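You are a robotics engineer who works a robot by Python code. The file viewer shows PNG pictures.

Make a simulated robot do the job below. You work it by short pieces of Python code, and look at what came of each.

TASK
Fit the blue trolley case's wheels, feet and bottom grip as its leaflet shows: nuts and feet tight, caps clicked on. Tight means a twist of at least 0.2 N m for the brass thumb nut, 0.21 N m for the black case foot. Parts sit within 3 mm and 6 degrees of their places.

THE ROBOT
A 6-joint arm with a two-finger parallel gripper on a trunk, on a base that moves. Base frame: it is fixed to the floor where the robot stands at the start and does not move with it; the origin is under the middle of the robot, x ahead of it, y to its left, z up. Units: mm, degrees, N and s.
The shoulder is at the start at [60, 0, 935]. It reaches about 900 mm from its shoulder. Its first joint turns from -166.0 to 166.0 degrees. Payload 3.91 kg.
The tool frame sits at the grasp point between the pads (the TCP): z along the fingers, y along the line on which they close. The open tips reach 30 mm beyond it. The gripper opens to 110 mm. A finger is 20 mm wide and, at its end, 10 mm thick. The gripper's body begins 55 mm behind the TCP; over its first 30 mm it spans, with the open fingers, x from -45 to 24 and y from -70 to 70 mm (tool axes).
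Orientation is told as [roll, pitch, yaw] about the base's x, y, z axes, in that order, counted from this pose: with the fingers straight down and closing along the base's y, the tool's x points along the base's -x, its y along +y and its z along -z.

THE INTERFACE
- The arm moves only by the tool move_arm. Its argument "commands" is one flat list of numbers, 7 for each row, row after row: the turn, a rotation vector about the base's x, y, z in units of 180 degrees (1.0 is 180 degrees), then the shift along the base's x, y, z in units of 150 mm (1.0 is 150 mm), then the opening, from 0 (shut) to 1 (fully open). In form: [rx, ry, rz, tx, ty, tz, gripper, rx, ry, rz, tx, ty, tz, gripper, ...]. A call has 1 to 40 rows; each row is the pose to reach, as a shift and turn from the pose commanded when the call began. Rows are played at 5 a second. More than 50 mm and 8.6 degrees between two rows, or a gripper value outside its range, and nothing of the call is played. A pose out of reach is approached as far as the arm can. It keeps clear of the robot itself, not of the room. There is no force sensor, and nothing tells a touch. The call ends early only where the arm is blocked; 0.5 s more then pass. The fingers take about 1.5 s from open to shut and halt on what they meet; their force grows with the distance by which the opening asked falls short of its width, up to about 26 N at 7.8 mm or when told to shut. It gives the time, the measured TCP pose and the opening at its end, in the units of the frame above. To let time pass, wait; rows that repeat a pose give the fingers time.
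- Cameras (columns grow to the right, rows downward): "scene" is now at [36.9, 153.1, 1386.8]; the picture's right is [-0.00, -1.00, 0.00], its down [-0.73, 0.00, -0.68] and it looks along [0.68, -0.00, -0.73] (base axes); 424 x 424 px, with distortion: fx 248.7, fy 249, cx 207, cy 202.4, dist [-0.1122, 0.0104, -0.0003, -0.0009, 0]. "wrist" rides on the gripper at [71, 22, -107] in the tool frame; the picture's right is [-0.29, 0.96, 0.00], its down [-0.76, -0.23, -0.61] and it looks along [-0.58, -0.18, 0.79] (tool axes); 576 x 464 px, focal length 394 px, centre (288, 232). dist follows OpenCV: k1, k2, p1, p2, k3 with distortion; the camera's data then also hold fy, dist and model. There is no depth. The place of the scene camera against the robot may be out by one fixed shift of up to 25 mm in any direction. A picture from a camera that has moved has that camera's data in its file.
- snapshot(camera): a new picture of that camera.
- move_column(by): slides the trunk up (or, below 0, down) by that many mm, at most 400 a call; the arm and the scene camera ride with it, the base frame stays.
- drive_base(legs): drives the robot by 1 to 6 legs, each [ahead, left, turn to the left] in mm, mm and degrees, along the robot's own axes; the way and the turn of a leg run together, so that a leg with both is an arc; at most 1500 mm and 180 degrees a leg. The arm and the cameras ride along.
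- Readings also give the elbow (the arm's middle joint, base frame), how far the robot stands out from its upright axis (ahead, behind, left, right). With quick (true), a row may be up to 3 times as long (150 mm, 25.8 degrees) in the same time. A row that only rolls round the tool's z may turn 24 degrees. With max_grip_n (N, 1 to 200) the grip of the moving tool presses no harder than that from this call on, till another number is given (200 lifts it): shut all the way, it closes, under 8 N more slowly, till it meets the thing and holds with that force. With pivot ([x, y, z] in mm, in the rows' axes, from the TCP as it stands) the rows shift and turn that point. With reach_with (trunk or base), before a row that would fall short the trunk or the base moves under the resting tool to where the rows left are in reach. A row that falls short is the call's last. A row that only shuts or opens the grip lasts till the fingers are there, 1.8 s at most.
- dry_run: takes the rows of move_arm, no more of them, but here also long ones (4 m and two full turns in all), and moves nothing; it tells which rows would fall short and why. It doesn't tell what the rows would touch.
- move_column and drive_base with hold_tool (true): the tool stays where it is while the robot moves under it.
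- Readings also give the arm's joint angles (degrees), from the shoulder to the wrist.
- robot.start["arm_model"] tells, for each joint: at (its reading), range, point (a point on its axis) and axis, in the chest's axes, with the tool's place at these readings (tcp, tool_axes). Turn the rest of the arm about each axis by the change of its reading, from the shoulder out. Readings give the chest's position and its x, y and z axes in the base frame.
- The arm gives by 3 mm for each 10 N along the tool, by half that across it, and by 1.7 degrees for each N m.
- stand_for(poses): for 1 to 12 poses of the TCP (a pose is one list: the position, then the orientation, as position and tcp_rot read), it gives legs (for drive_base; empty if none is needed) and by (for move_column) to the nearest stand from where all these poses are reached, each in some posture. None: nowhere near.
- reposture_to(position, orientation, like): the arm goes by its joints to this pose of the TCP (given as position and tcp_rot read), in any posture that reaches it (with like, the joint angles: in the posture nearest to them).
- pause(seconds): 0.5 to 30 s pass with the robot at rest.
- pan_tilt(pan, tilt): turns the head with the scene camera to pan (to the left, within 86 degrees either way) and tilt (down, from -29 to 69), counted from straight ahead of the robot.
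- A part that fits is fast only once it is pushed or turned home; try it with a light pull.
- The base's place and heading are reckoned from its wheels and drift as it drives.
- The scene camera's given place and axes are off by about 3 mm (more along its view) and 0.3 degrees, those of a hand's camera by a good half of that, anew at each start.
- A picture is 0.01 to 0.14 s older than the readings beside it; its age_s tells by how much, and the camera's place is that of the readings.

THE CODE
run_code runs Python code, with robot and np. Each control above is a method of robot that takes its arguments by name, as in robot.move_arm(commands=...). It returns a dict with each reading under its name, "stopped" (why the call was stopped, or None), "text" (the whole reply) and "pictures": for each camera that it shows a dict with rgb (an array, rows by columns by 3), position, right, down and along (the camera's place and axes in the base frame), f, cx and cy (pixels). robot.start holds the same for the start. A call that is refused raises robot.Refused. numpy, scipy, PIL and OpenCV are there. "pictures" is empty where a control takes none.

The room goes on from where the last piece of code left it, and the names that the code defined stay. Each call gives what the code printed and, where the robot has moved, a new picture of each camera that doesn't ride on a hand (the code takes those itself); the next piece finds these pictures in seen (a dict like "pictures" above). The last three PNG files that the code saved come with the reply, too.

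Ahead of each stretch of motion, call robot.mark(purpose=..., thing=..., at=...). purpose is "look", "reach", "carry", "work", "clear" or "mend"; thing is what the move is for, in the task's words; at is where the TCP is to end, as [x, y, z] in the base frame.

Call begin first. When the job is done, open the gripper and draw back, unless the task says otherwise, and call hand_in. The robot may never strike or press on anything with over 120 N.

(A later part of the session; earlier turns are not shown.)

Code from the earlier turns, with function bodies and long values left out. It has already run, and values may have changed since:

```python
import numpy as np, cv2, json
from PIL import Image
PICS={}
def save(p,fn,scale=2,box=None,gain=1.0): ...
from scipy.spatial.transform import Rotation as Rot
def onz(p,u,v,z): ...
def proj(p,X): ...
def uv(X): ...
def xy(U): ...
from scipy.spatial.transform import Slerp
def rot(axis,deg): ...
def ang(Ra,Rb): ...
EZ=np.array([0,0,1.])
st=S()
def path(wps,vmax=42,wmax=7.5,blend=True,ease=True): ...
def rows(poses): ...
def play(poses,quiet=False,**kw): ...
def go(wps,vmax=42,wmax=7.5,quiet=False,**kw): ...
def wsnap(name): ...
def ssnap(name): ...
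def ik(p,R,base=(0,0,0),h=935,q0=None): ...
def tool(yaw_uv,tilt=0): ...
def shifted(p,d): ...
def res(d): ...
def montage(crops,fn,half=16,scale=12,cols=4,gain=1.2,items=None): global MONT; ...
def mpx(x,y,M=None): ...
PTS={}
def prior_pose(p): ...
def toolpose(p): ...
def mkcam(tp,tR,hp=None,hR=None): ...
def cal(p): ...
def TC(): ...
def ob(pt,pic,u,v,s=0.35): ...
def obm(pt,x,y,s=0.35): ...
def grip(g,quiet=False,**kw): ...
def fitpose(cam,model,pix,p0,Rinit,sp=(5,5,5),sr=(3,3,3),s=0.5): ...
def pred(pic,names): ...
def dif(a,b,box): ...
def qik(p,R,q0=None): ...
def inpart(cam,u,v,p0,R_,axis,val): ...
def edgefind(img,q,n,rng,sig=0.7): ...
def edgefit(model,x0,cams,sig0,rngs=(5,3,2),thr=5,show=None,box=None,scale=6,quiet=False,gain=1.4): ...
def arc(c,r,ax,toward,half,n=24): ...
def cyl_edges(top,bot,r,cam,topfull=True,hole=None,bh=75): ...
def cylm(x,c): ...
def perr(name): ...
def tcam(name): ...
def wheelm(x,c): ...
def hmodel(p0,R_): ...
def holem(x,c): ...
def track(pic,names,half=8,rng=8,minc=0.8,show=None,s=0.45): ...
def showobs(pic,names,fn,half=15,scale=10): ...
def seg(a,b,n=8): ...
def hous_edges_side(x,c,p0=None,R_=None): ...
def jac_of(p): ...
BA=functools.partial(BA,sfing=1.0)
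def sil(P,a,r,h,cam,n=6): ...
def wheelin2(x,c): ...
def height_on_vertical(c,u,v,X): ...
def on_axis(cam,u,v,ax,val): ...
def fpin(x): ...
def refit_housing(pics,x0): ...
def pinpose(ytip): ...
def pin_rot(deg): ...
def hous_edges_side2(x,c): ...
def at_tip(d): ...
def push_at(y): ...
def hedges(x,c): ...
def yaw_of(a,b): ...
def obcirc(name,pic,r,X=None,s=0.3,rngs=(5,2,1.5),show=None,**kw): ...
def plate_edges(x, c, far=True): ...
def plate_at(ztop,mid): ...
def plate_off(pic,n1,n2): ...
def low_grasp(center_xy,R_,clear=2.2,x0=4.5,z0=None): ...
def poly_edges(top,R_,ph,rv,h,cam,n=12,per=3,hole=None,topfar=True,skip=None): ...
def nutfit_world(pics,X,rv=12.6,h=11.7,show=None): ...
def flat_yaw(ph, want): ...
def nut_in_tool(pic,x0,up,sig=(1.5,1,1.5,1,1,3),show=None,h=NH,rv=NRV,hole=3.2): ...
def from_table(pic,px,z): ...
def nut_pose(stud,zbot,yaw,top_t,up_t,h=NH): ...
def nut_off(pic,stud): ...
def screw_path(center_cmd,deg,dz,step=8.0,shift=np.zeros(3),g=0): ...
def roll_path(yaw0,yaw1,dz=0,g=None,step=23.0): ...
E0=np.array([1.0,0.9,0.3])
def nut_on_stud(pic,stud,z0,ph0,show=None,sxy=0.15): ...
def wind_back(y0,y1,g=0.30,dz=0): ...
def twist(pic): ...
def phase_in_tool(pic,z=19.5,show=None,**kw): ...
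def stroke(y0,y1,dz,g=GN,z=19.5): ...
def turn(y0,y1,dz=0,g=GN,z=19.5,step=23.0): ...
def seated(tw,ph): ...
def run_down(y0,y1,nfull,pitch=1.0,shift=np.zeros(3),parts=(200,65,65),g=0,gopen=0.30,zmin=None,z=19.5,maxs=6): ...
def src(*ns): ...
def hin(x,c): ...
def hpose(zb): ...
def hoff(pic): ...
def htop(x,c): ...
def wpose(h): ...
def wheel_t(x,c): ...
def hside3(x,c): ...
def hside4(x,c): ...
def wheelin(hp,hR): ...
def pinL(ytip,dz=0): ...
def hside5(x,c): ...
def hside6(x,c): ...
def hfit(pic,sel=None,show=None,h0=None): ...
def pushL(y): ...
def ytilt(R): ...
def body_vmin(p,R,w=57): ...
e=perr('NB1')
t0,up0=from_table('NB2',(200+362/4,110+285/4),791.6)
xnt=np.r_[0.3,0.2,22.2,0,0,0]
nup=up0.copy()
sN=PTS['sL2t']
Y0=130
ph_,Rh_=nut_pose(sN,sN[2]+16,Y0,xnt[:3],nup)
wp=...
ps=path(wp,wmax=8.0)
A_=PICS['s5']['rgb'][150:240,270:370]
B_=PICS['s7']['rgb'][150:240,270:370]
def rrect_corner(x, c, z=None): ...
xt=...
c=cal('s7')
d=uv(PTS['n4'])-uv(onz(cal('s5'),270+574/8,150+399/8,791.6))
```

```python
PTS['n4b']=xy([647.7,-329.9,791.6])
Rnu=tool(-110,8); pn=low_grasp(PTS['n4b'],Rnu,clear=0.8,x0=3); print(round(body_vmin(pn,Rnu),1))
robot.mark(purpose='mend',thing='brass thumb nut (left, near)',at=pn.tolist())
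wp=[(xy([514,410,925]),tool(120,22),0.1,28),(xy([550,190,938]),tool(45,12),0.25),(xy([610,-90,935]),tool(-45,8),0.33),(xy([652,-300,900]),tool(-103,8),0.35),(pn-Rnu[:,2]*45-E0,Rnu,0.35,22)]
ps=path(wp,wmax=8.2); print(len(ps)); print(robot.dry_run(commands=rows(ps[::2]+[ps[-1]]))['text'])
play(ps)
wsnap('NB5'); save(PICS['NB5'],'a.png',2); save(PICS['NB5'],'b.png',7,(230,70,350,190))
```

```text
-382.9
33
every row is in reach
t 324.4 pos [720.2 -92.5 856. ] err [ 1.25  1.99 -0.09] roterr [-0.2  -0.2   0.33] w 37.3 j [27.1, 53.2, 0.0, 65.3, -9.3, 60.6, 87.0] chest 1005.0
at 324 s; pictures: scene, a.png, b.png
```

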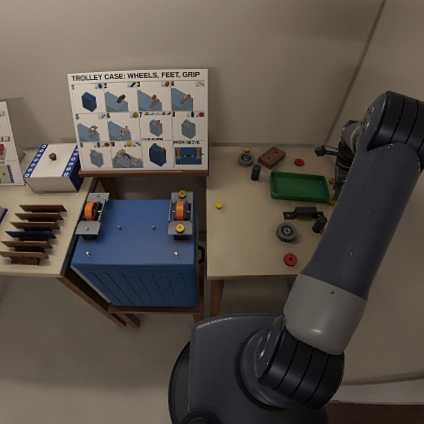

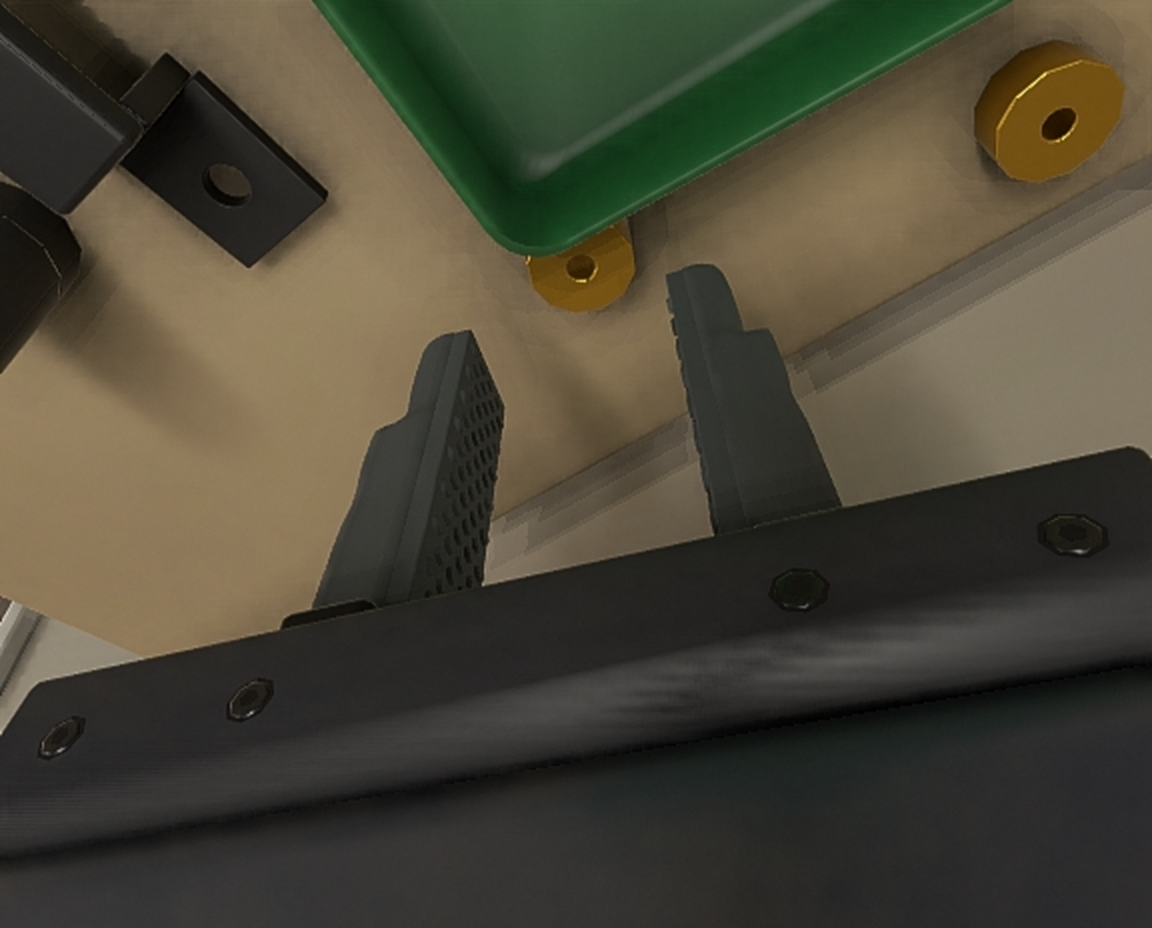

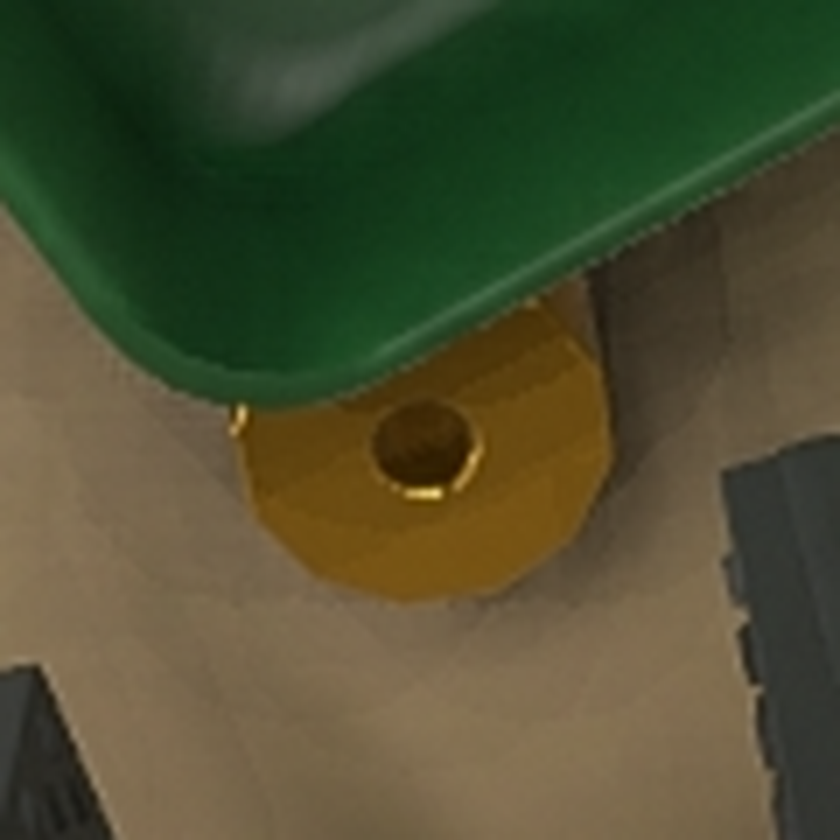

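```python
obcirc('n3','NB5',3.2); ob('grip_c','NB5',249/2,267/2,0.5); BA(only=['n3','grip'])
c=cal('NB5')
V=np.array([onz(c,230+a/7,70+b/7,791.6) for a,b in((535,303),(602,370),(612,455),(572,538),(497,588),(405,602),(315,574),(253,512),(233,425))])
C0=onz(c,230+427/7,70+447/7,791.6); an=np.degrees(np.arctan2(*(V-C0)[:,1::-1].T)); print(uv(C0),an%30,np.linalg.norm(V-C0,axis=1))
ph=np.degrees(np.angle(np.exp(1j*np.radians(an*12)).mean()))/12
def m(x,c):
    t=np.radians(x[2]+np.arange(13)*30); P=np.array([x[0],x[1],791.6]); W=P+x[3]*np.stack([np.cos(t),np.sin(t),0*t],1)
    return [seg(W[i],W[i+1],5) for i in range(12) if uv((W[i]+W[i+1])/2-P)@[0.4,0.92,0]<4]+[arc(P,3.2,EZ,c['position'],170,20)]
x=edgefit(m,[C0[0],C0[1],ph,12.7],[c],[1,1,5,0.3],rngs=(2,1.5),show='a.png')
PTS['n4b']=np.r_[x[:2],791.6]; yn=flat_yaw(x[2],-112); print(uv(PTS['n4b']),yn,perr('NB5'))
xt=edgefit(rrect_corner,xt,[cal(n) for n in('NB1','W2','N8','NB5')],[10,10,10,5,5],rngs=(4,2))
rim=np.vstack([seg(L[i],L[i+1],4) for L in rrect_corner(xt,None) for i in range(len(L)-1)]+[xy([xt[0],xt[1],xt[2]])+seg(np.array([0,12,0]),np.array([0,60,0]),30)@rot(EZ,19+xt[4]).T])
for tl in(6,8,10):
    R_=tool(yn,tl); p_=low_grasp(PTS['n4b'],R_,clear=0.8,x0=3); T=(rim-p_)@R_
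    dx=np.maximum(np.abs(T[:,0])-10,0); dy=np.maximum(np.abs(np.abs(T[:,1])-21.5)-9.5,0)
    print(tl,'rim gap',np.hypot(dx,dy).min().round(1),'wall',round(body_vmin(p_,R_),1))
x3=nutfit_world(['NB1','NB5'],PTS['n3'],rv=12.8,h=11.6); print(uv(x3[:3]),flat_yaw(x3[3],-90))
```

```text
circ n3 NB5 r 3.27 dpx [1.17 0.19]
HE [ 2.32 -0.35 -2.12  0.07  0.01  0.  ] f -0.0 dq [-0.  0.  0. -0. -0.  0.] fing [-0.21  0.72 -0.76] chi2 232.0 px 0.16 tool px 0.79 pose rms [0.42 0.41 0.35 0.01 0.02 0.02]
  grip_c [ 582.21 -284.7   784.6 ] [0.23 0.31 0.42]
  n3 [ 746.11 -363.58  791.6 ] [0.22 0.31 0.32]
[ 647.33 -329.95  791.6 ] [8.92 8.02 8.35 6.33 6.3  5.79 4.4  4.37 3.86] [12.39 12.65 12.46 12.42 12.31 12.34 12.44 12.68 12.99]
edgefit [ 719.41 -101.11    5.68   12.65] n 55 med 0.18 inl 1.0
[ 647.29 -329.82  791.6 ] -118.31536532509173 [-0.4   1.85 -0.06]
edgefit [ 641.61 -314.67  809.6    12.49   -5.7 ] n 92 med 0.49 inl 0.63
6 rim gap 5.7 wall -391.1
8 rim gap 4.8 wall -388.3
10 rim gap 3.8 wall -385.5
edgefit [ 823.85 -100.94  791.25   17.25   12.81   11.43] n 95 med 0.25 inl 0.98
[ 746.1  -363.66  791.25] -76.75339131922847
at 324 s; pictures: a.png
```

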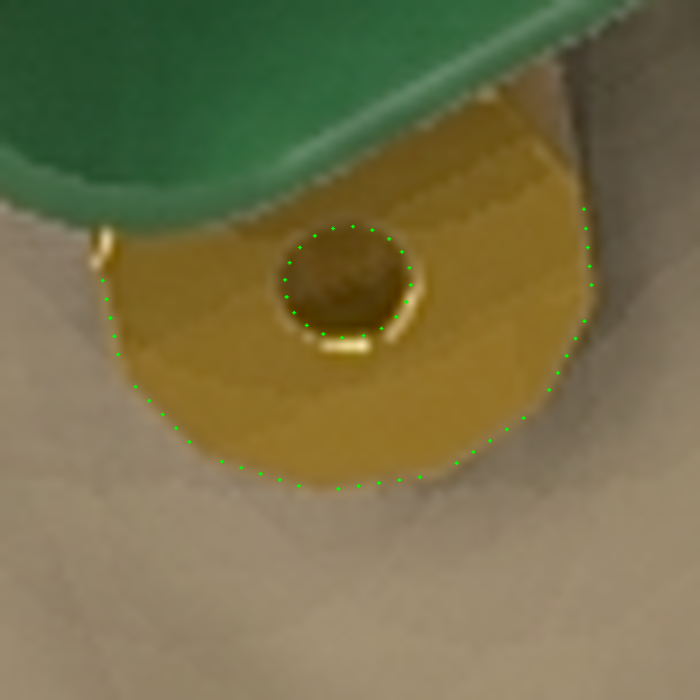

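```python
yn=yn+30; Rnu=tool(yn,0); pn=low_grasp(PTS['n4b'],Rnu,clear=0.6,x0=3); T=(rim-pn)@Rnu
dx=np.maximum(np.abs(T[:,0])-10,0); dy=np.maximum(np.abs(np.abs(T[:,1])-21.5)-9.5,0)
gap=np.hypot(dx,dy).min(); print(yn,'rim gap',gap.round(1),'wall',round(body_vmin(pn,Rnu),1),round(body_vmin(pn,Rnu,70),1),'nut-rim',(np.linalg.norm((rim-PTS['n4b'])[:,:2],axis=1).min()-12.8).round(1),uv(pn))
assert gap>4.5
e=np.array([0.8,1.4,0.1])
go([(pn-e+[0,0,32],Rnu,0.32,12),(pn-e+[0,0,8],Rnu,0.30,10),(pn-e,Rnu,0.30,5)])
play([(st.p,st.R,0)]*3)
wsnap('NB6'); save(PICS['NB6'],'a.png',4,(200,110,380,260))
```

```text
-88.31536532509173 rim gap 3.6 wall -379.5 -379.9 nut-rim 2.3 [ 647.38 -332.82  810.53]
Traceback (most recent call last):
  File "code172", line 5, in <module>
    assert gap>4.5
           ^^^^^^^
AssertionError
at 324 s; pictures: none, as the robot has not moved
```

```python
pn=low_grasp(PTS['n4b'],Rnu,clear=0.6,x0=4.5)
e=np.array([0.8,1.4,0.1])
go([(pn-e+[0,0,32],Rnu,0.32,12),(pn-e+[0,0,8],Rnu,0.30,10),(pn-e,Rnu,0.30,5)])
play([(st.p,st.R,0)]*3)
wsnap('NB6'); save(PICS['NB6'],'a.png',4,(200,110,380,260))
```

```text
t 326.5 pos [ 722.8 -106.7  810.9] err [2.6  0.02 0.47] roterr [ 0.07 -0.19 -0.08] w 33.7 j [31.3, 58.6, 0.0, 63.4, 0.1, 57.8, 56.8] chest 1005.0
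t 327.4 pos [ 722.  -107.   810.6] err [ 1.8  -0.28  0.17] roterr [ 0.04 -0.09 -0.08] w 24.1 j [31.3, 58.7, 0.0, 63.3, 0.1, 57.8, 56.8] chest 1005.0
at 327 s; pictures: scene, a.png
```

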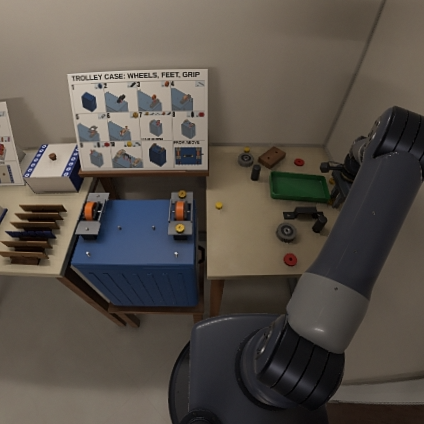

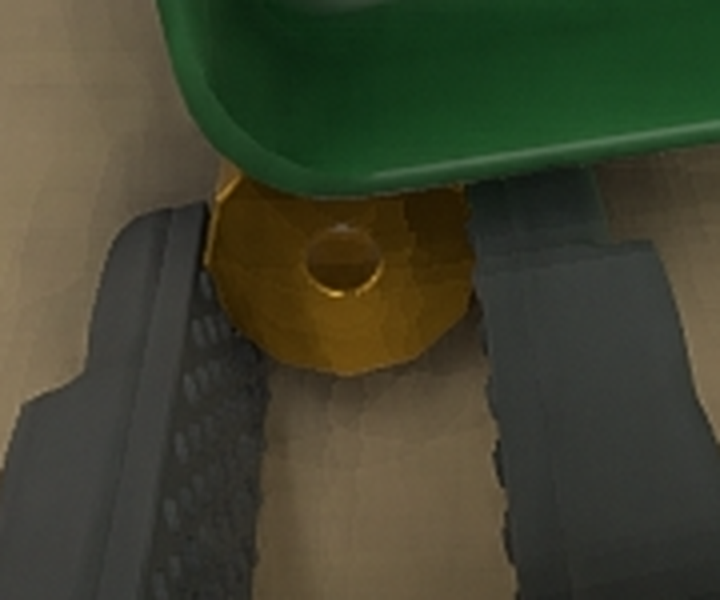

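```python
t0,up0=from_table('NB6',(200+344/4,110+261/4),791.6); print(t0,up0)
robot.mark(purpose='carry',thing='brass thumb nut (left, near)',at=xy([503,446,870]).tolist())
go([(st.p+xy([0,-2.5,5]),Rnu,0,3.5),(st.p+xy([0,-3,18]),Rnu,0,8),(st.p+xy([0,-3,45]),Rnu,0,14)])
wsnap('NB7')
xn0,nup0=nut_in_tool('NB7',[*t0,0,0,0],up0,sig=(1,0.5,0.5,1,0.5,3),show='a.png'); print(dif('NB6','NB7',(265,163,310,205)))
```

```text
[ 5.39  0.09 18.26] [-0.  0. -1.]
t 329.3 pos [ 724.2 -108.8  856.3] err [3.03 0.76 0.87] roterr [ 0.04 -0.09 -0.08] w 24.1 j [31.5, 54.5, 0.0, 62.4, 0.1, 62.9, 56.6] chest 1005.0
edgefit [ 5.51  0.06 18.38  0.82  0.01  1.03] n 76 med 0.22 inl 0.91
(array([-0.02, -0.36], dtype=float32), 0.788)
at 329 s; pictures: scene, a.png
```

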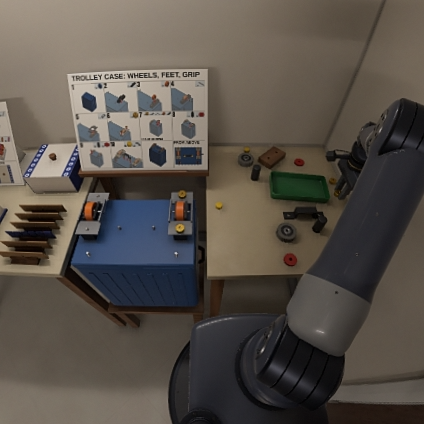

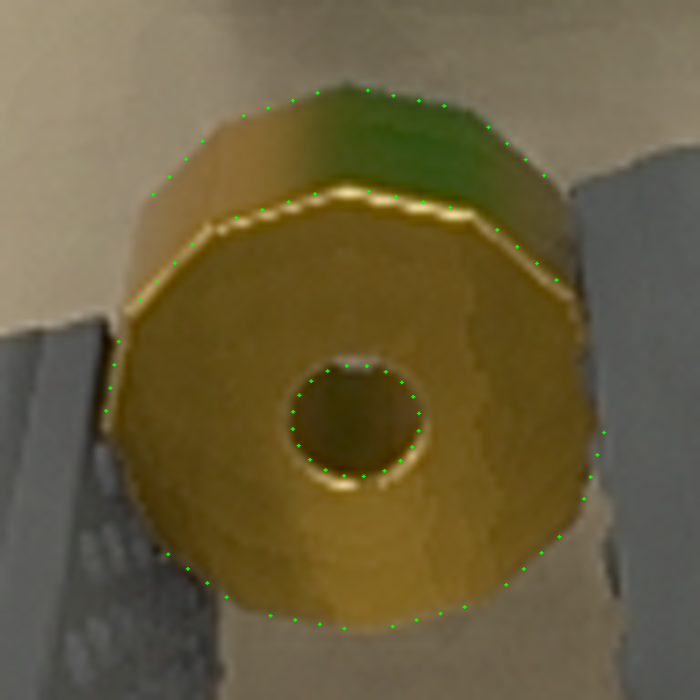

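```python
def spath(wps,vmax=42,wmax=8.2,ramp=(0.15,0.35,0.6,0.85),down=(0.7,0.35)):
    P=[st.p]+[np.array(w[0],float) for w in wps]; Rs=[st.R]+[w[1] for w in wps]; G=[st.g]+[w[2] for w in wps]; T=[0]
    for i,w in enumerate(wps):
        v=w[3] if len(w)>3 else vmax
        T.append(T[-1]+max(np.linalg.norm(P[i+1]-P[i])/v,ang(Rs[i],Rs[i+1])/wmax,abs(G[i+1]-G[i])/0.2,0.3))
    n=max(int(np.ceil(T[-1]-sum(ramp)-sum(down))),0); w=np.r_[ramp,np.ones(n),down]; ts=np.cumsum(w)/w.sum()*T[-1]; ts[-1]=T[-1]
    sl=Slerp(T,Rot.from_matrix(np.array(Rs))); P=np.array(P)
    return [(np.array([np.interp(t,T,P[:,k]) for k in range(3)]),sl(t).as_matrix(),float(np.interp(t,T,G))) for t in ts]
def sgo(wps,check=True,**kw):
    ps=spath(wps,**kw)
    if check:
        t=robot.dry_run(commands=rows(ps[::2]+[ps[-1]]))['text']; print(len(ps),t); assert 'every row is in reach' in t
    return play(ps)
xnt=np.r_[5.45,0.08,18.3,0,0,0]; nup=np.array([0,0,-1.])
sN=PTS['sL2t']; Y0=210
ph_,Rh_=nut_pose(sN,sN[2]+26,Y0,xnt[:3],nup); print(uv(ph_),qik(ph_,Rh_))
c=mkcam(ph_,Rh_); print(proj(c,[sN,PTS['fLt'],PTS['gLt']]))
wp=[(xy([640,-290,900]),tool(-70),0),(xy([600,-80,932]),tool(5),0),(xy([545,170,935]),tool(95),0),(xy([505,400,922]),tool(185),0),(ph_-E0,Rh_,0,20)]
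sgo(wp)
wsnap('NB8'); save(PICS['NB8'],'a.png',2)
print(dif('NB7','NB8',(265,155,310,205)))
```

```text
[498.62 442.99 899.7 ] (array([ -55.,   54.,   55.,    0.,   71., -155.]), np.float64(0.0), 594)
[[286.42 133.13]
 [280.13 215.98]
 [462.12  98.08]]
40 every row is in reach
t 338.4 pos [327.5 579.1 899.9] err [ 1.27 -1.19  0.5 ] roterr [0.07 0.08 0.1 ] w 24.1 j [-55.6, 53.8, 0.0, 55.1, 0.1, 71.0, -154.7] chest 1004.1
(array([ 0.11, -2.94], dtype=float32), 0.798)
at 338 s; pictures: scene, a.png
```

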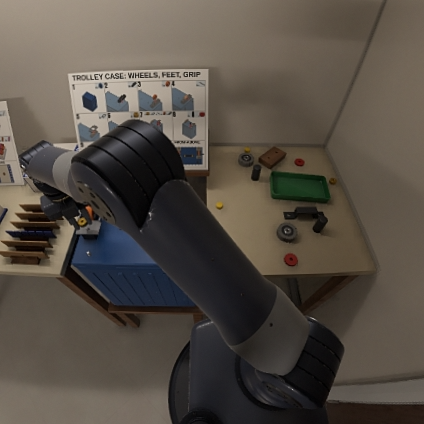

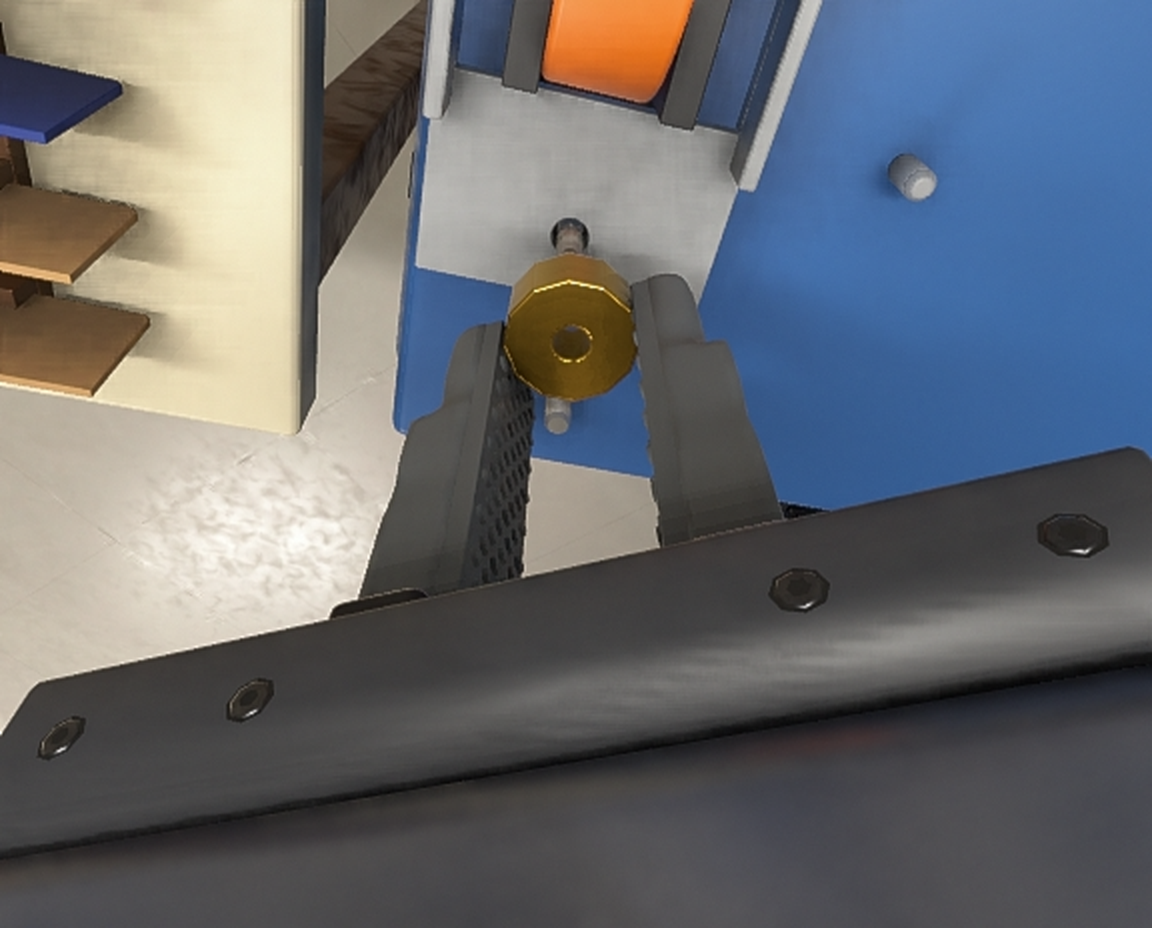

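```python
x,nu=nut_in_tool('NB8',[5.45,0.08,20.3,0,0,0],nup,sig=(1,0.3,1.5,4,0.5,3),show='a.png')
x7,_=nut_in_tool('NB7',[5.45,0.08,18.3,0,0,0],nup,sig=(1,0.3,1.5,4,0.5,3))
montage(pred('NB8',['fLt','gLt','sL2t'])+[('NB8',286,171),('NB7',286,171),('NB6',286,171)],'b.png',half=16,scale=12,cols=3)
Image.fromarray(np.hstack([PICS[n]['rgb'][115:215,236:336] for n in('NB7','NB8')])).resize((1400,700),Image.LANCZOS).save('c.png')
```

```text
edgefit [ 4.84 -0.27 21.22  2.94 -1.41  0.18] n 76 med 0.24 inl 0.79
edgefit [ 5.44  0.06 18.44  1.27  0.16  1.22] n 76 med 0.24 inl 0.91
at 338 s; pictures: a.png, b.png, c.png
```

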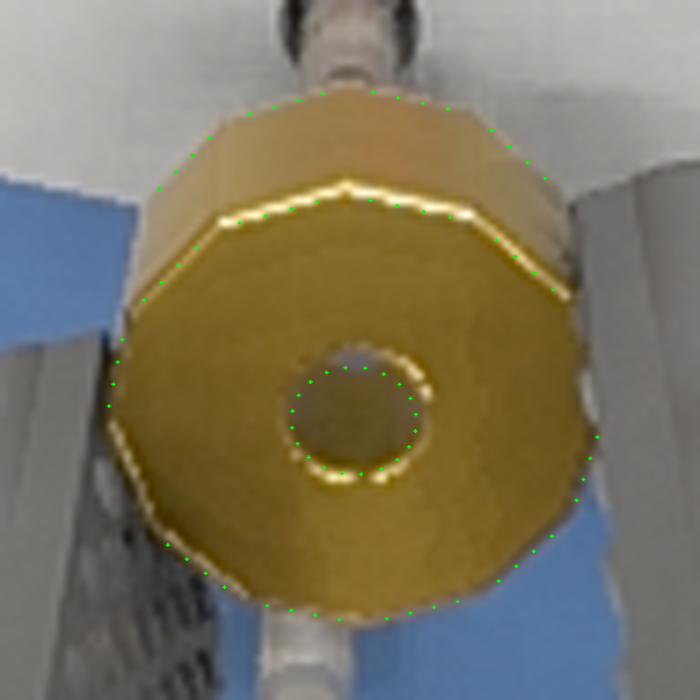

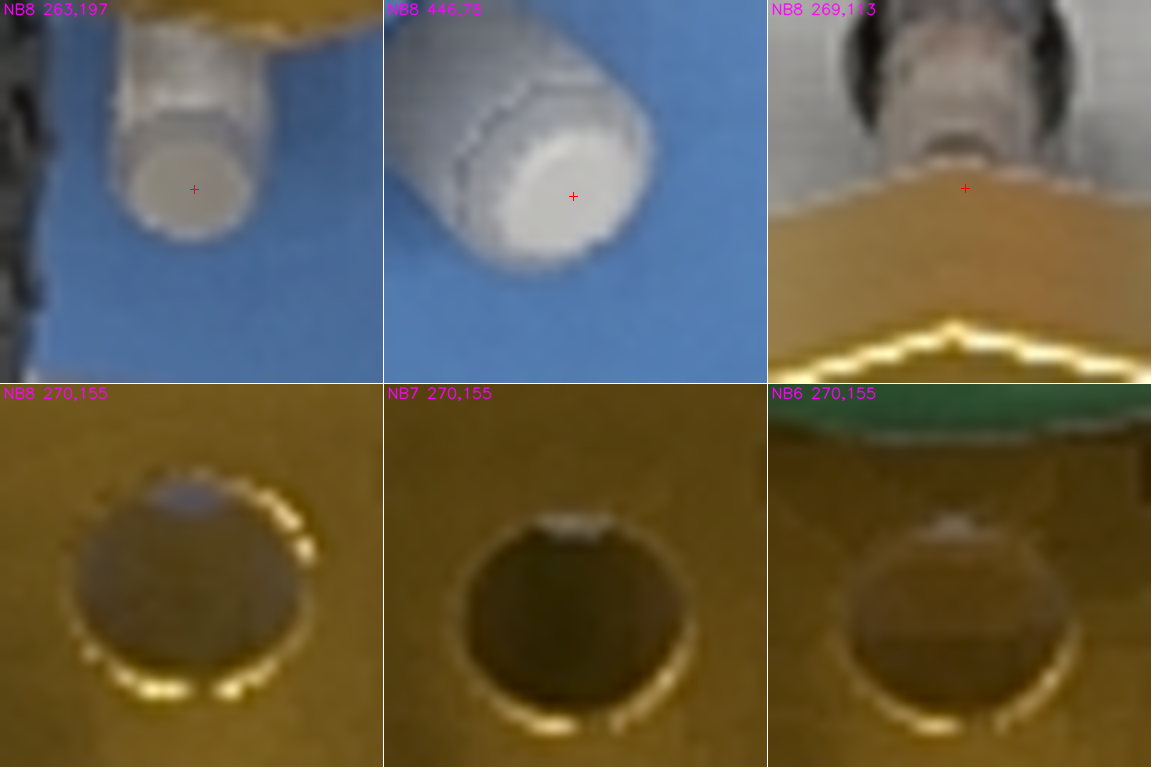

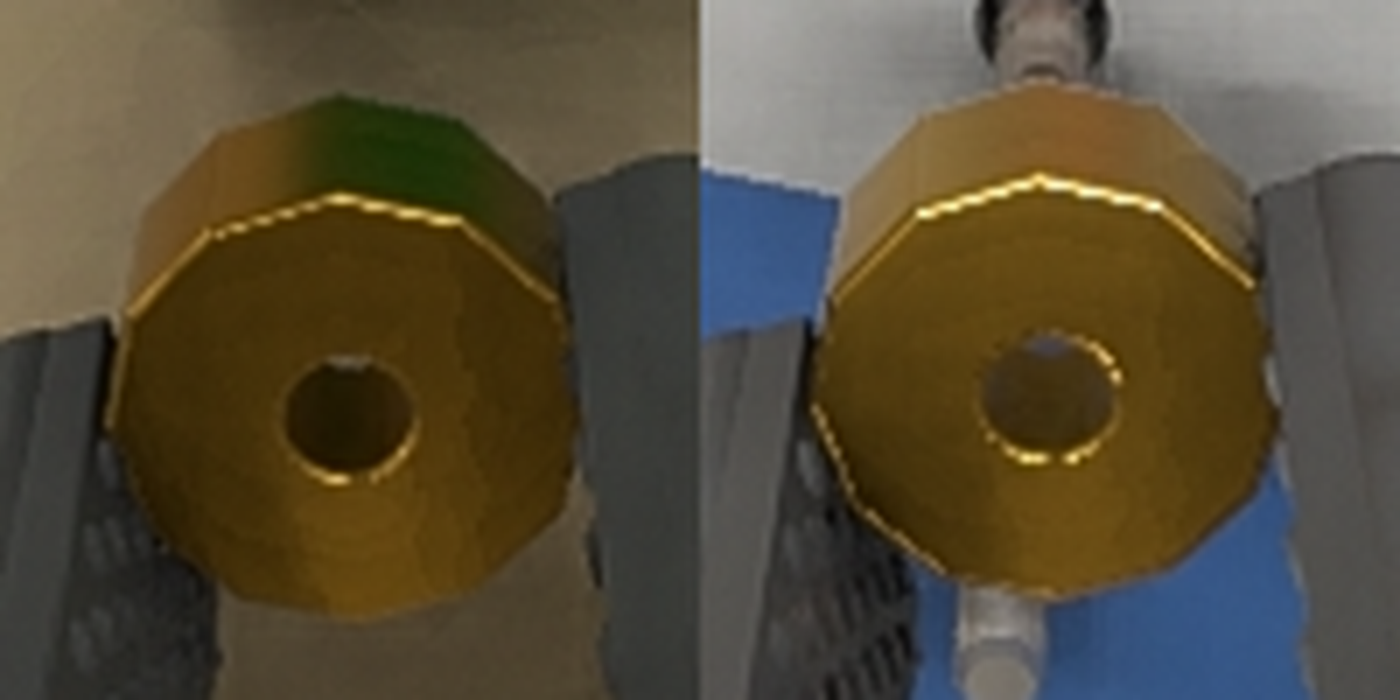

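```python
obm('fLt',191,191); obm('gLt',573,193)
BA(only=['fL','gL','sL'])
P7=[(340,197),(210,236),(461,222),(130,318),(556,302),(350,420),(108,427),(360,618),(340,95),(220,135),(458,120)]
P8=[(342,178),(218,216),(461,205),(134,300),(554,286),(350,398),(113,405),(360,598),(342,78),(224,116),(459,104)]
f7=lambda a:(236+a[0]/7,115+a[1]/7)
M_=np.array([on_axis(TC(),*f7(a),2,18.3 if i<8 else 29.9) for i,a in enumerate(P7)])-[5.45,0.08,18.3]
p8,R8=fitpose(TC(),M_,[f7(a) for a in P8],np.array([5.45,0.08,18.3]),np.eye(3),sp=(1,0.1,3),sr=(0.3,3,0.5),s=0.3)
xnt=np.r_[p8,0,0,0]; nup=R8@[0,0,-1.]
o=nut_off('NB8',PTS['sL2t']); print(perr('NB8'))
```

```text
HE [ 2.32 -0.35 -2.11  0.07  0.01  0.  ] f -0.0 dq [-0.  0.  0. -0. -0.  0.] fing [-0.21  0.72 -0.75] chi2 232.3 px 0.16 tool px 0.8 pose rms [0.41 0.41 0.35 0.01 0.02 0.02]
  gLt [528.53 362.88 814.41] [0.14 0.16 0.21]
  fLt [439.51 434.94 815.45] [0.24 0.19 0.24]
  sL2t [503.39 445.66 843.8 ] [0.16 0.19 0.24]
  sL1t [627.42 447.18 843.9 ] [0.17 0.24 0.24]
fit [ 5.36  0.1  20.62] [-0.05  0.23  0.35] sd [0.17 0.06 0.36 0.24 0.39 0.2 ] res [ 0.1  0.2 -0.5  0.1  0.1 -0.1  0.1 -0.3  0.2 -0.3  0.2  0.3 -0.1  0.1 -0.1 -0.3  0.1  0.1 -0.   0.2 -0.   0. ]
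nut underside - tip [-1.7  -0.99 24.2 ] tilt [-0.12 -0.12]
[-0.23 -0.52  0.83]
at 338 s; pictures: none, as the robot has not moved
```

```python
pc=st.p-o*[1,1,0]
go([(pc+[0,0,-12],st.R,0,10),(pc+[0,0,-o[2]+2.5],st.R,0,6)])
wsnap('NB9'); track('NB9',['fLt','gLt']); BA(only=['fL']); o=nut_off('NB9',PTS['sL2t']); print(dif('NB8','NB9',(265,155,310,190)))
save(PICS['NB9'],'a.png',2)
```

```text
t 339.6 pos [327.3 582.  876.7] err [-0.22  0.22 -1.  ] roterr [0.07 0.08 0.1 ] w 24.1 j [-55.5, 56.0, 0.0, 55.3, 0.1, 68.7, -154.8] chest 1004.1
  trk NB9 fLt 0.87 [-1.25 -0.5 ] NB8 
  trk NB9 gLt 0.98 [-1.75 -0.25] NB8 
HE [ 2.32 -0.34 -2.1   0.06  0.01  0.  ] f -0.0 dq [-0. -0.  0. -0. -0.  0.] fing [-0.21  0.73 -0.73] chi2 234.1 px 0.16 tool px 0.8 pose rms [0.41 0.41 0.35 0.01 0.02 0.02]
  fLt [439.49 435.01 815.39] [0.23 0.18 0.23]
nut underside - tip [0.79 1.03 1.09] tilt [-0.09 -0.04]
(array([0.13, 0.03], dtype=float32), 0.939)
at 340 s; pictures: scene, a.png
```

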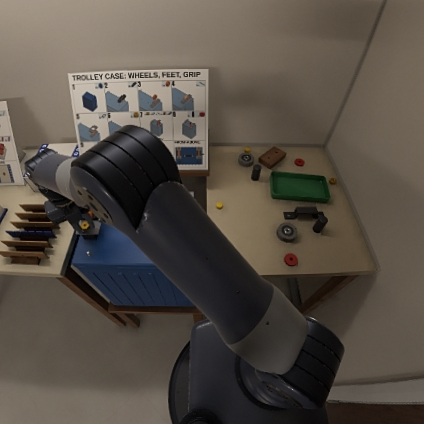

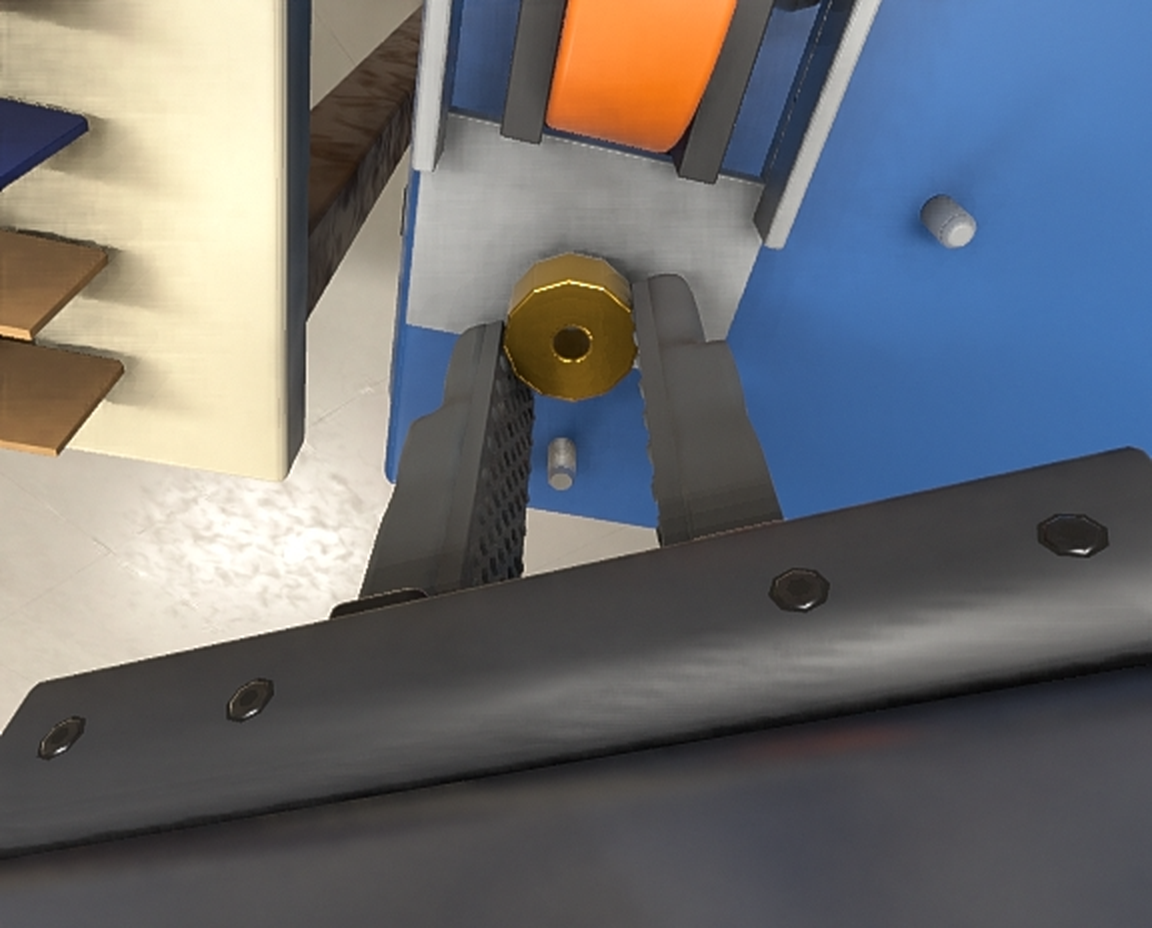

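```python
robot.mark(purpose='work',thing='brass thumb nut (left, near)',at=(st.p+[0,0,-7]).tolist())
pc=st.p-o*[0.8,0.8,0]
play([(pc,st.R,0),(pc+[0,0,-1],st.R,0),(pc+[0,0,-3],st.R,0),(pc+[0,0,-5.2],st.R,0),(pc+[0,0,-6.9],st.R,0)])
wsnap('NB10'); track('NB10',['fLt','gLt']); BA(only=['fL']); o=nut_off('NB10',PTS['sL2t']); print(dif('NB9','NB10',(265,155,310,190)),perr('NB9'),perr('NB10'))
save(PICS['NB10'],'a.png',4,(200,100,380,260))
```

```text
t 341.1 pos [326.8 580.5 871.6] err [-0.39 -0.3   0.8 ] roterr [-0.01  0.14  0.1 ] w 24.1 j [-55.4, 56.3, 0.0, 55.8, 0.2, 68.0, -154.9] chest 1004.1
  trk NB10 fLt 0.94 [-0.75  0.25] NB8 
  trk NB10 gLt 0.98 [-1.   0.5] NB8 
HE [ 2.33 -0.33 -2.1   0.06  0.01 -0.  ] f -0.0 dq [-0.  0.  0. -0. -0.  0.] fing [-0.21  0.74 -0.7 ] chi2 234.7 px 0.16 tool px 0.8 pose rms [0.41 0.4  0.34 0.01 0.02 0.02]
  fLt [439.47 435.05 815.36] [0.22 0.17 0.23]
nut underside - tip [-0.22 -0.   -5.02] tilt [-0.03 -0.06]
(array([0.11, 0.01], dtype=float32), 0.987) [ 0.15  0.84 -0.62] [-0.09  0.5   0.17]
at 341 s; pictures: scene, a.png
```

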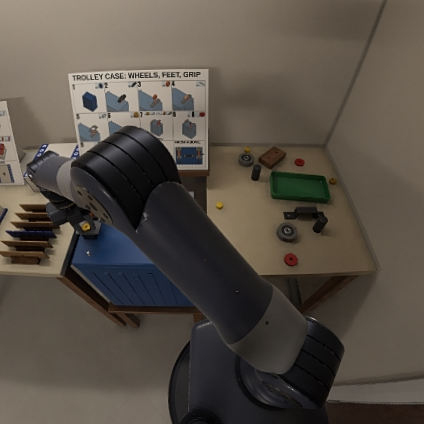

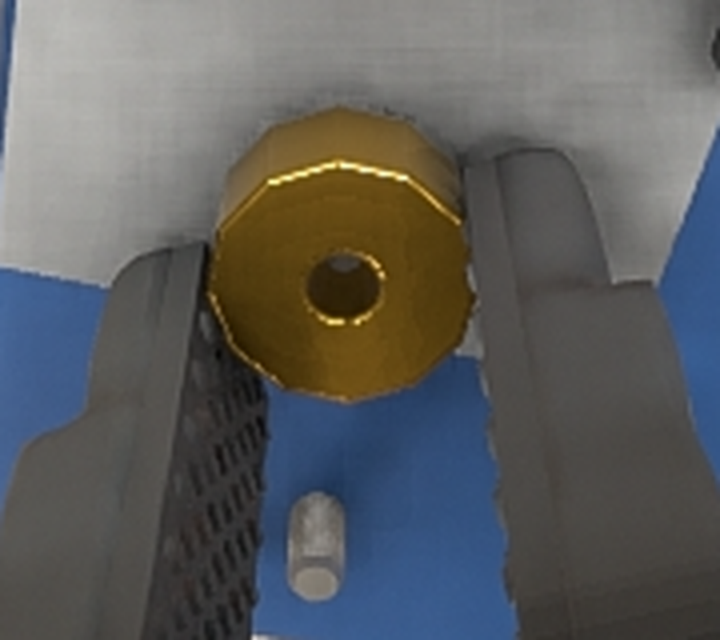

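```python
cc=st.p+st.R@xnt[:3]
ps=screw_path(cc,330,-1.5,step=8.4); print(len(ps))
play(ps)
wsnap('NB11'); print(twist('NB11'),perr('NB11'),dif('NB10','NB11',(265,155,310,190))); o=nut_off('NB11',PTS['sL2t'])
save(PICS['NB11'],'a.png',2)
```

```text
41
t 350.0 pos [331.4 579.4 869.8] err [ 1.74 -0.14  0.5 ] roterr [0.  0.  2.3] w 24.1 j [-55.1, 56.3, 0.0, 56.1, 0.2, 67.6, 172.6] chest 1004.1
[2.3  2.25 2.33] [1.23 0.74 0.47] (array([-0.29, -0.67], dtype=float32), 0.465)
nut underside - tip [ 0.98 -0.07 -6.21] tilt [-0.03 -0.21]
at 350 s; pictures: scene, a.png
```

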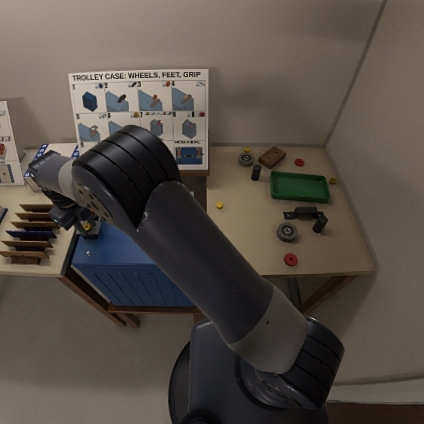

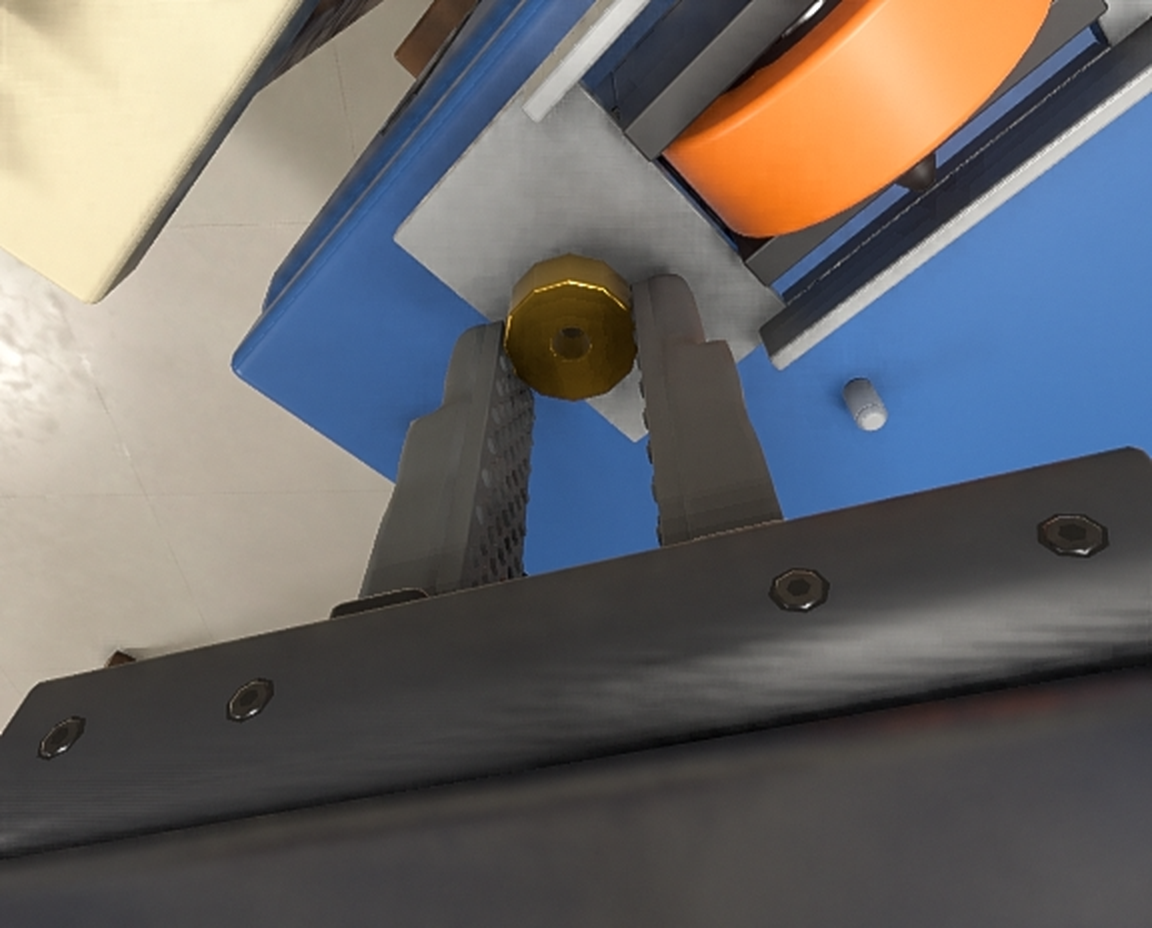

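```python
yend=-120+2.3
pcen=np.r_[PTS['sL2t'][:2]-[0.8,0.6],868.5]
grip(0.33,quiet=True)
n_=16; w=np.ones(n_); w[0]=w[-1]=0.5; s_=np.cumsum(w)/w.sum()
y0=yend+330
ps=[(st.p+(pcen-st.p)*0.5,tool(-117),0.33),(pcen,tool(-110),0.33)]+[(pcen,tool(-110+(y0+110)*t),0.33-0.03*t) for t in s_]
play(ps)
wsnap('NB12'); save(PICS['NB12'],'a.png',2)
track('NB12',['fLt','gLt']); BA(only=['fL']); print(perr('NB12'))
xs_=nut_on_stud('NB12',PTS['sL2t'],849.4,(19+y0+90-15)%30,show='b.png'); print(xs_[3],flat_yaw(xs_[3],y0),y0)
```

```text
t 354.6 pos [333.1 585.2 869.5] err [3.07 0.46 1.  ] roterr [0.24 0.32 2.3 ] w 33.9 j [-55.0, 57.1, 0.0, 54.7, 0.3, 68.1, -160.0] chest 1004.1
  trk NB12 fLt 0.93 [-1.25 -0.5 ] NB8 
  trk NB12 gLt 0.99 [-0.75 -1.  ] NB9 
HE [ 2.33 -0.32 -2.08  0.06  0.01  0.  ] f -0.0 dq [-0. -0.  0. -0. -0.  0.] fing [-0.21  0.74 -0.69] chi2 236.7 px 0.16 tool px 0.81 pose rms [0.41 0.4  0.34 0.01 0.02 0.02]
  fLt [439.44 435.12 815.31] [0.22 0.16 0.22]
[2.17 0.16 0.79]
edgefit [330.81 585.5  849.48   6.6 ] n 68 med 0.19 inl 0.91
nut gap above plate 3.33 xy off [-0.02  0.12]
6.595988626518839 212.59598862651882 212.3
at 355 s; pictures: scene, a.png, b.png
```

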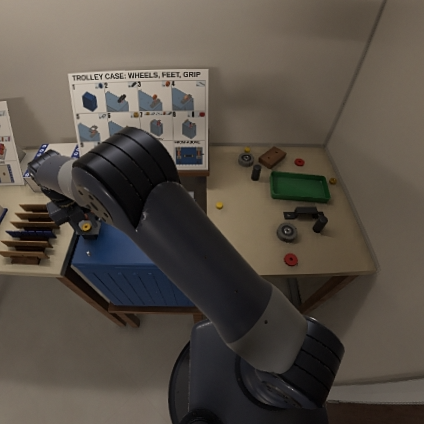

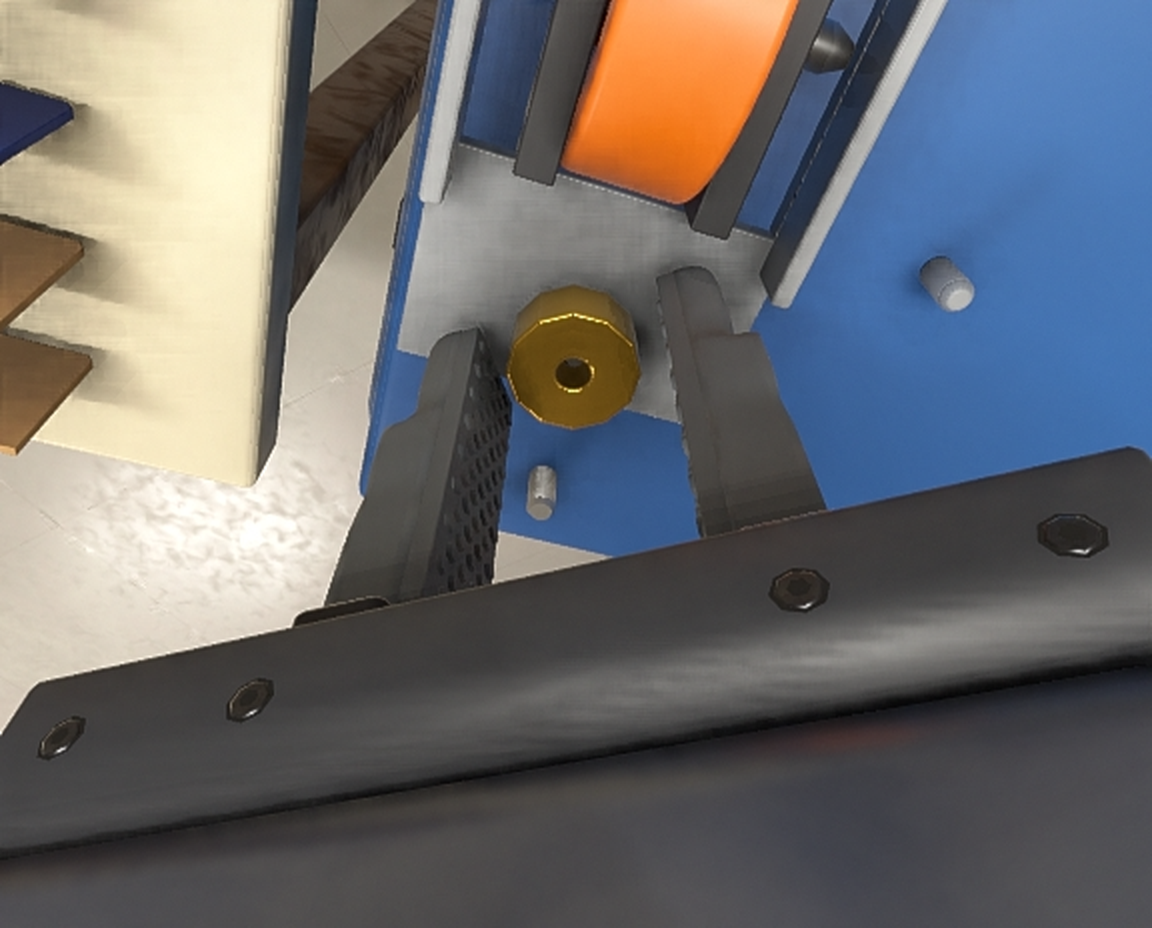

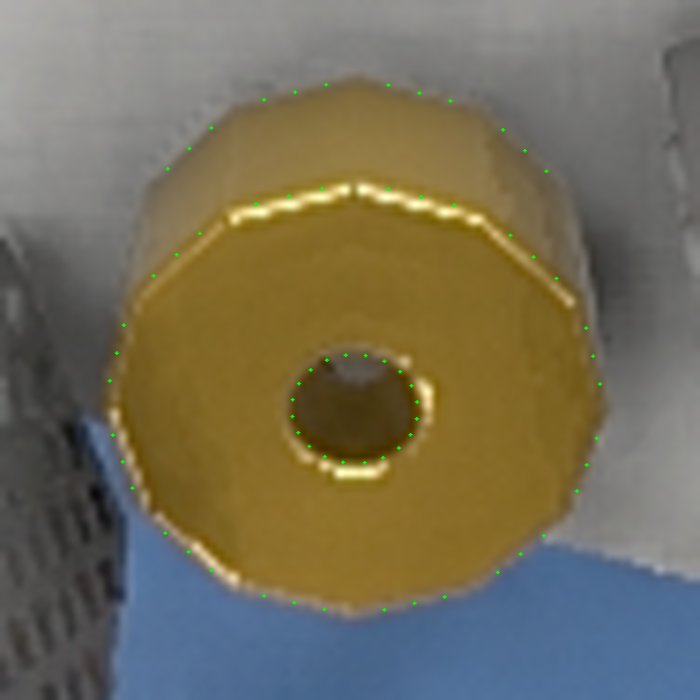

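```python
st.R=rot(EZ,2.3)@st.R
y0=212.6
play([(st.p+[-1.0,0.3,-0.2],tool(y0),0)]*2,quiet=True)
n,tw,ph=turn(y0,y0-320,dz=-0.89,g=0)
y0=222.6; y1=y0-330
if not seated(tw,ph):
    for i in range(2):
        wind_back(y1,y0,g=0.30); play([(st.p,tool(y0),0)]*2,quiet=True)
        n,tw,ph=turn(y0,y1,dz=-0.92,g=0)
        if seated(tw,ph): break
save(PICS[n],'a.png',4,(200,100,380,260))
```

```text
T114 yaw -107.4 t 358.6 w 24.0 twist [-0.1  -0.24 -0.1 ] phase -1 err [1.79 0.2  0.59] z 867.4
t 362.7 pos [331.4 583.9 867.6] err [ 2.37 -1.14  0.19] roterr [0.  0.  0.3] w 33.0 j [-55.3, 57.2, 0.0, 54.7, 0.1, 68.1, -167.7] chest 1004.1
T115 yaw -107.4 t 367.3 w 24.1 twist [ 0.   -0.09 -0.07] phase 0 err [2.23 0.39 0.4 ] z 866.5
t 371.6 pos [330.6 584.8 868.1] err [ 1.57 -0.24  1.61] roterr [-0.13  0.18  0.2 ] w 33.1 j [-55.3, 57.4, 0.0, 54.4, 0.1, 68.2, -167.8] chest 1004.1
T116 yaw -107.4 t 376.0 w 24.0 twist [0.1  0.09 0.19] phase -2 err [ 2.2  -0.16 -0.55] z 865.6
at 376 s; pictures: scene, a.png
```

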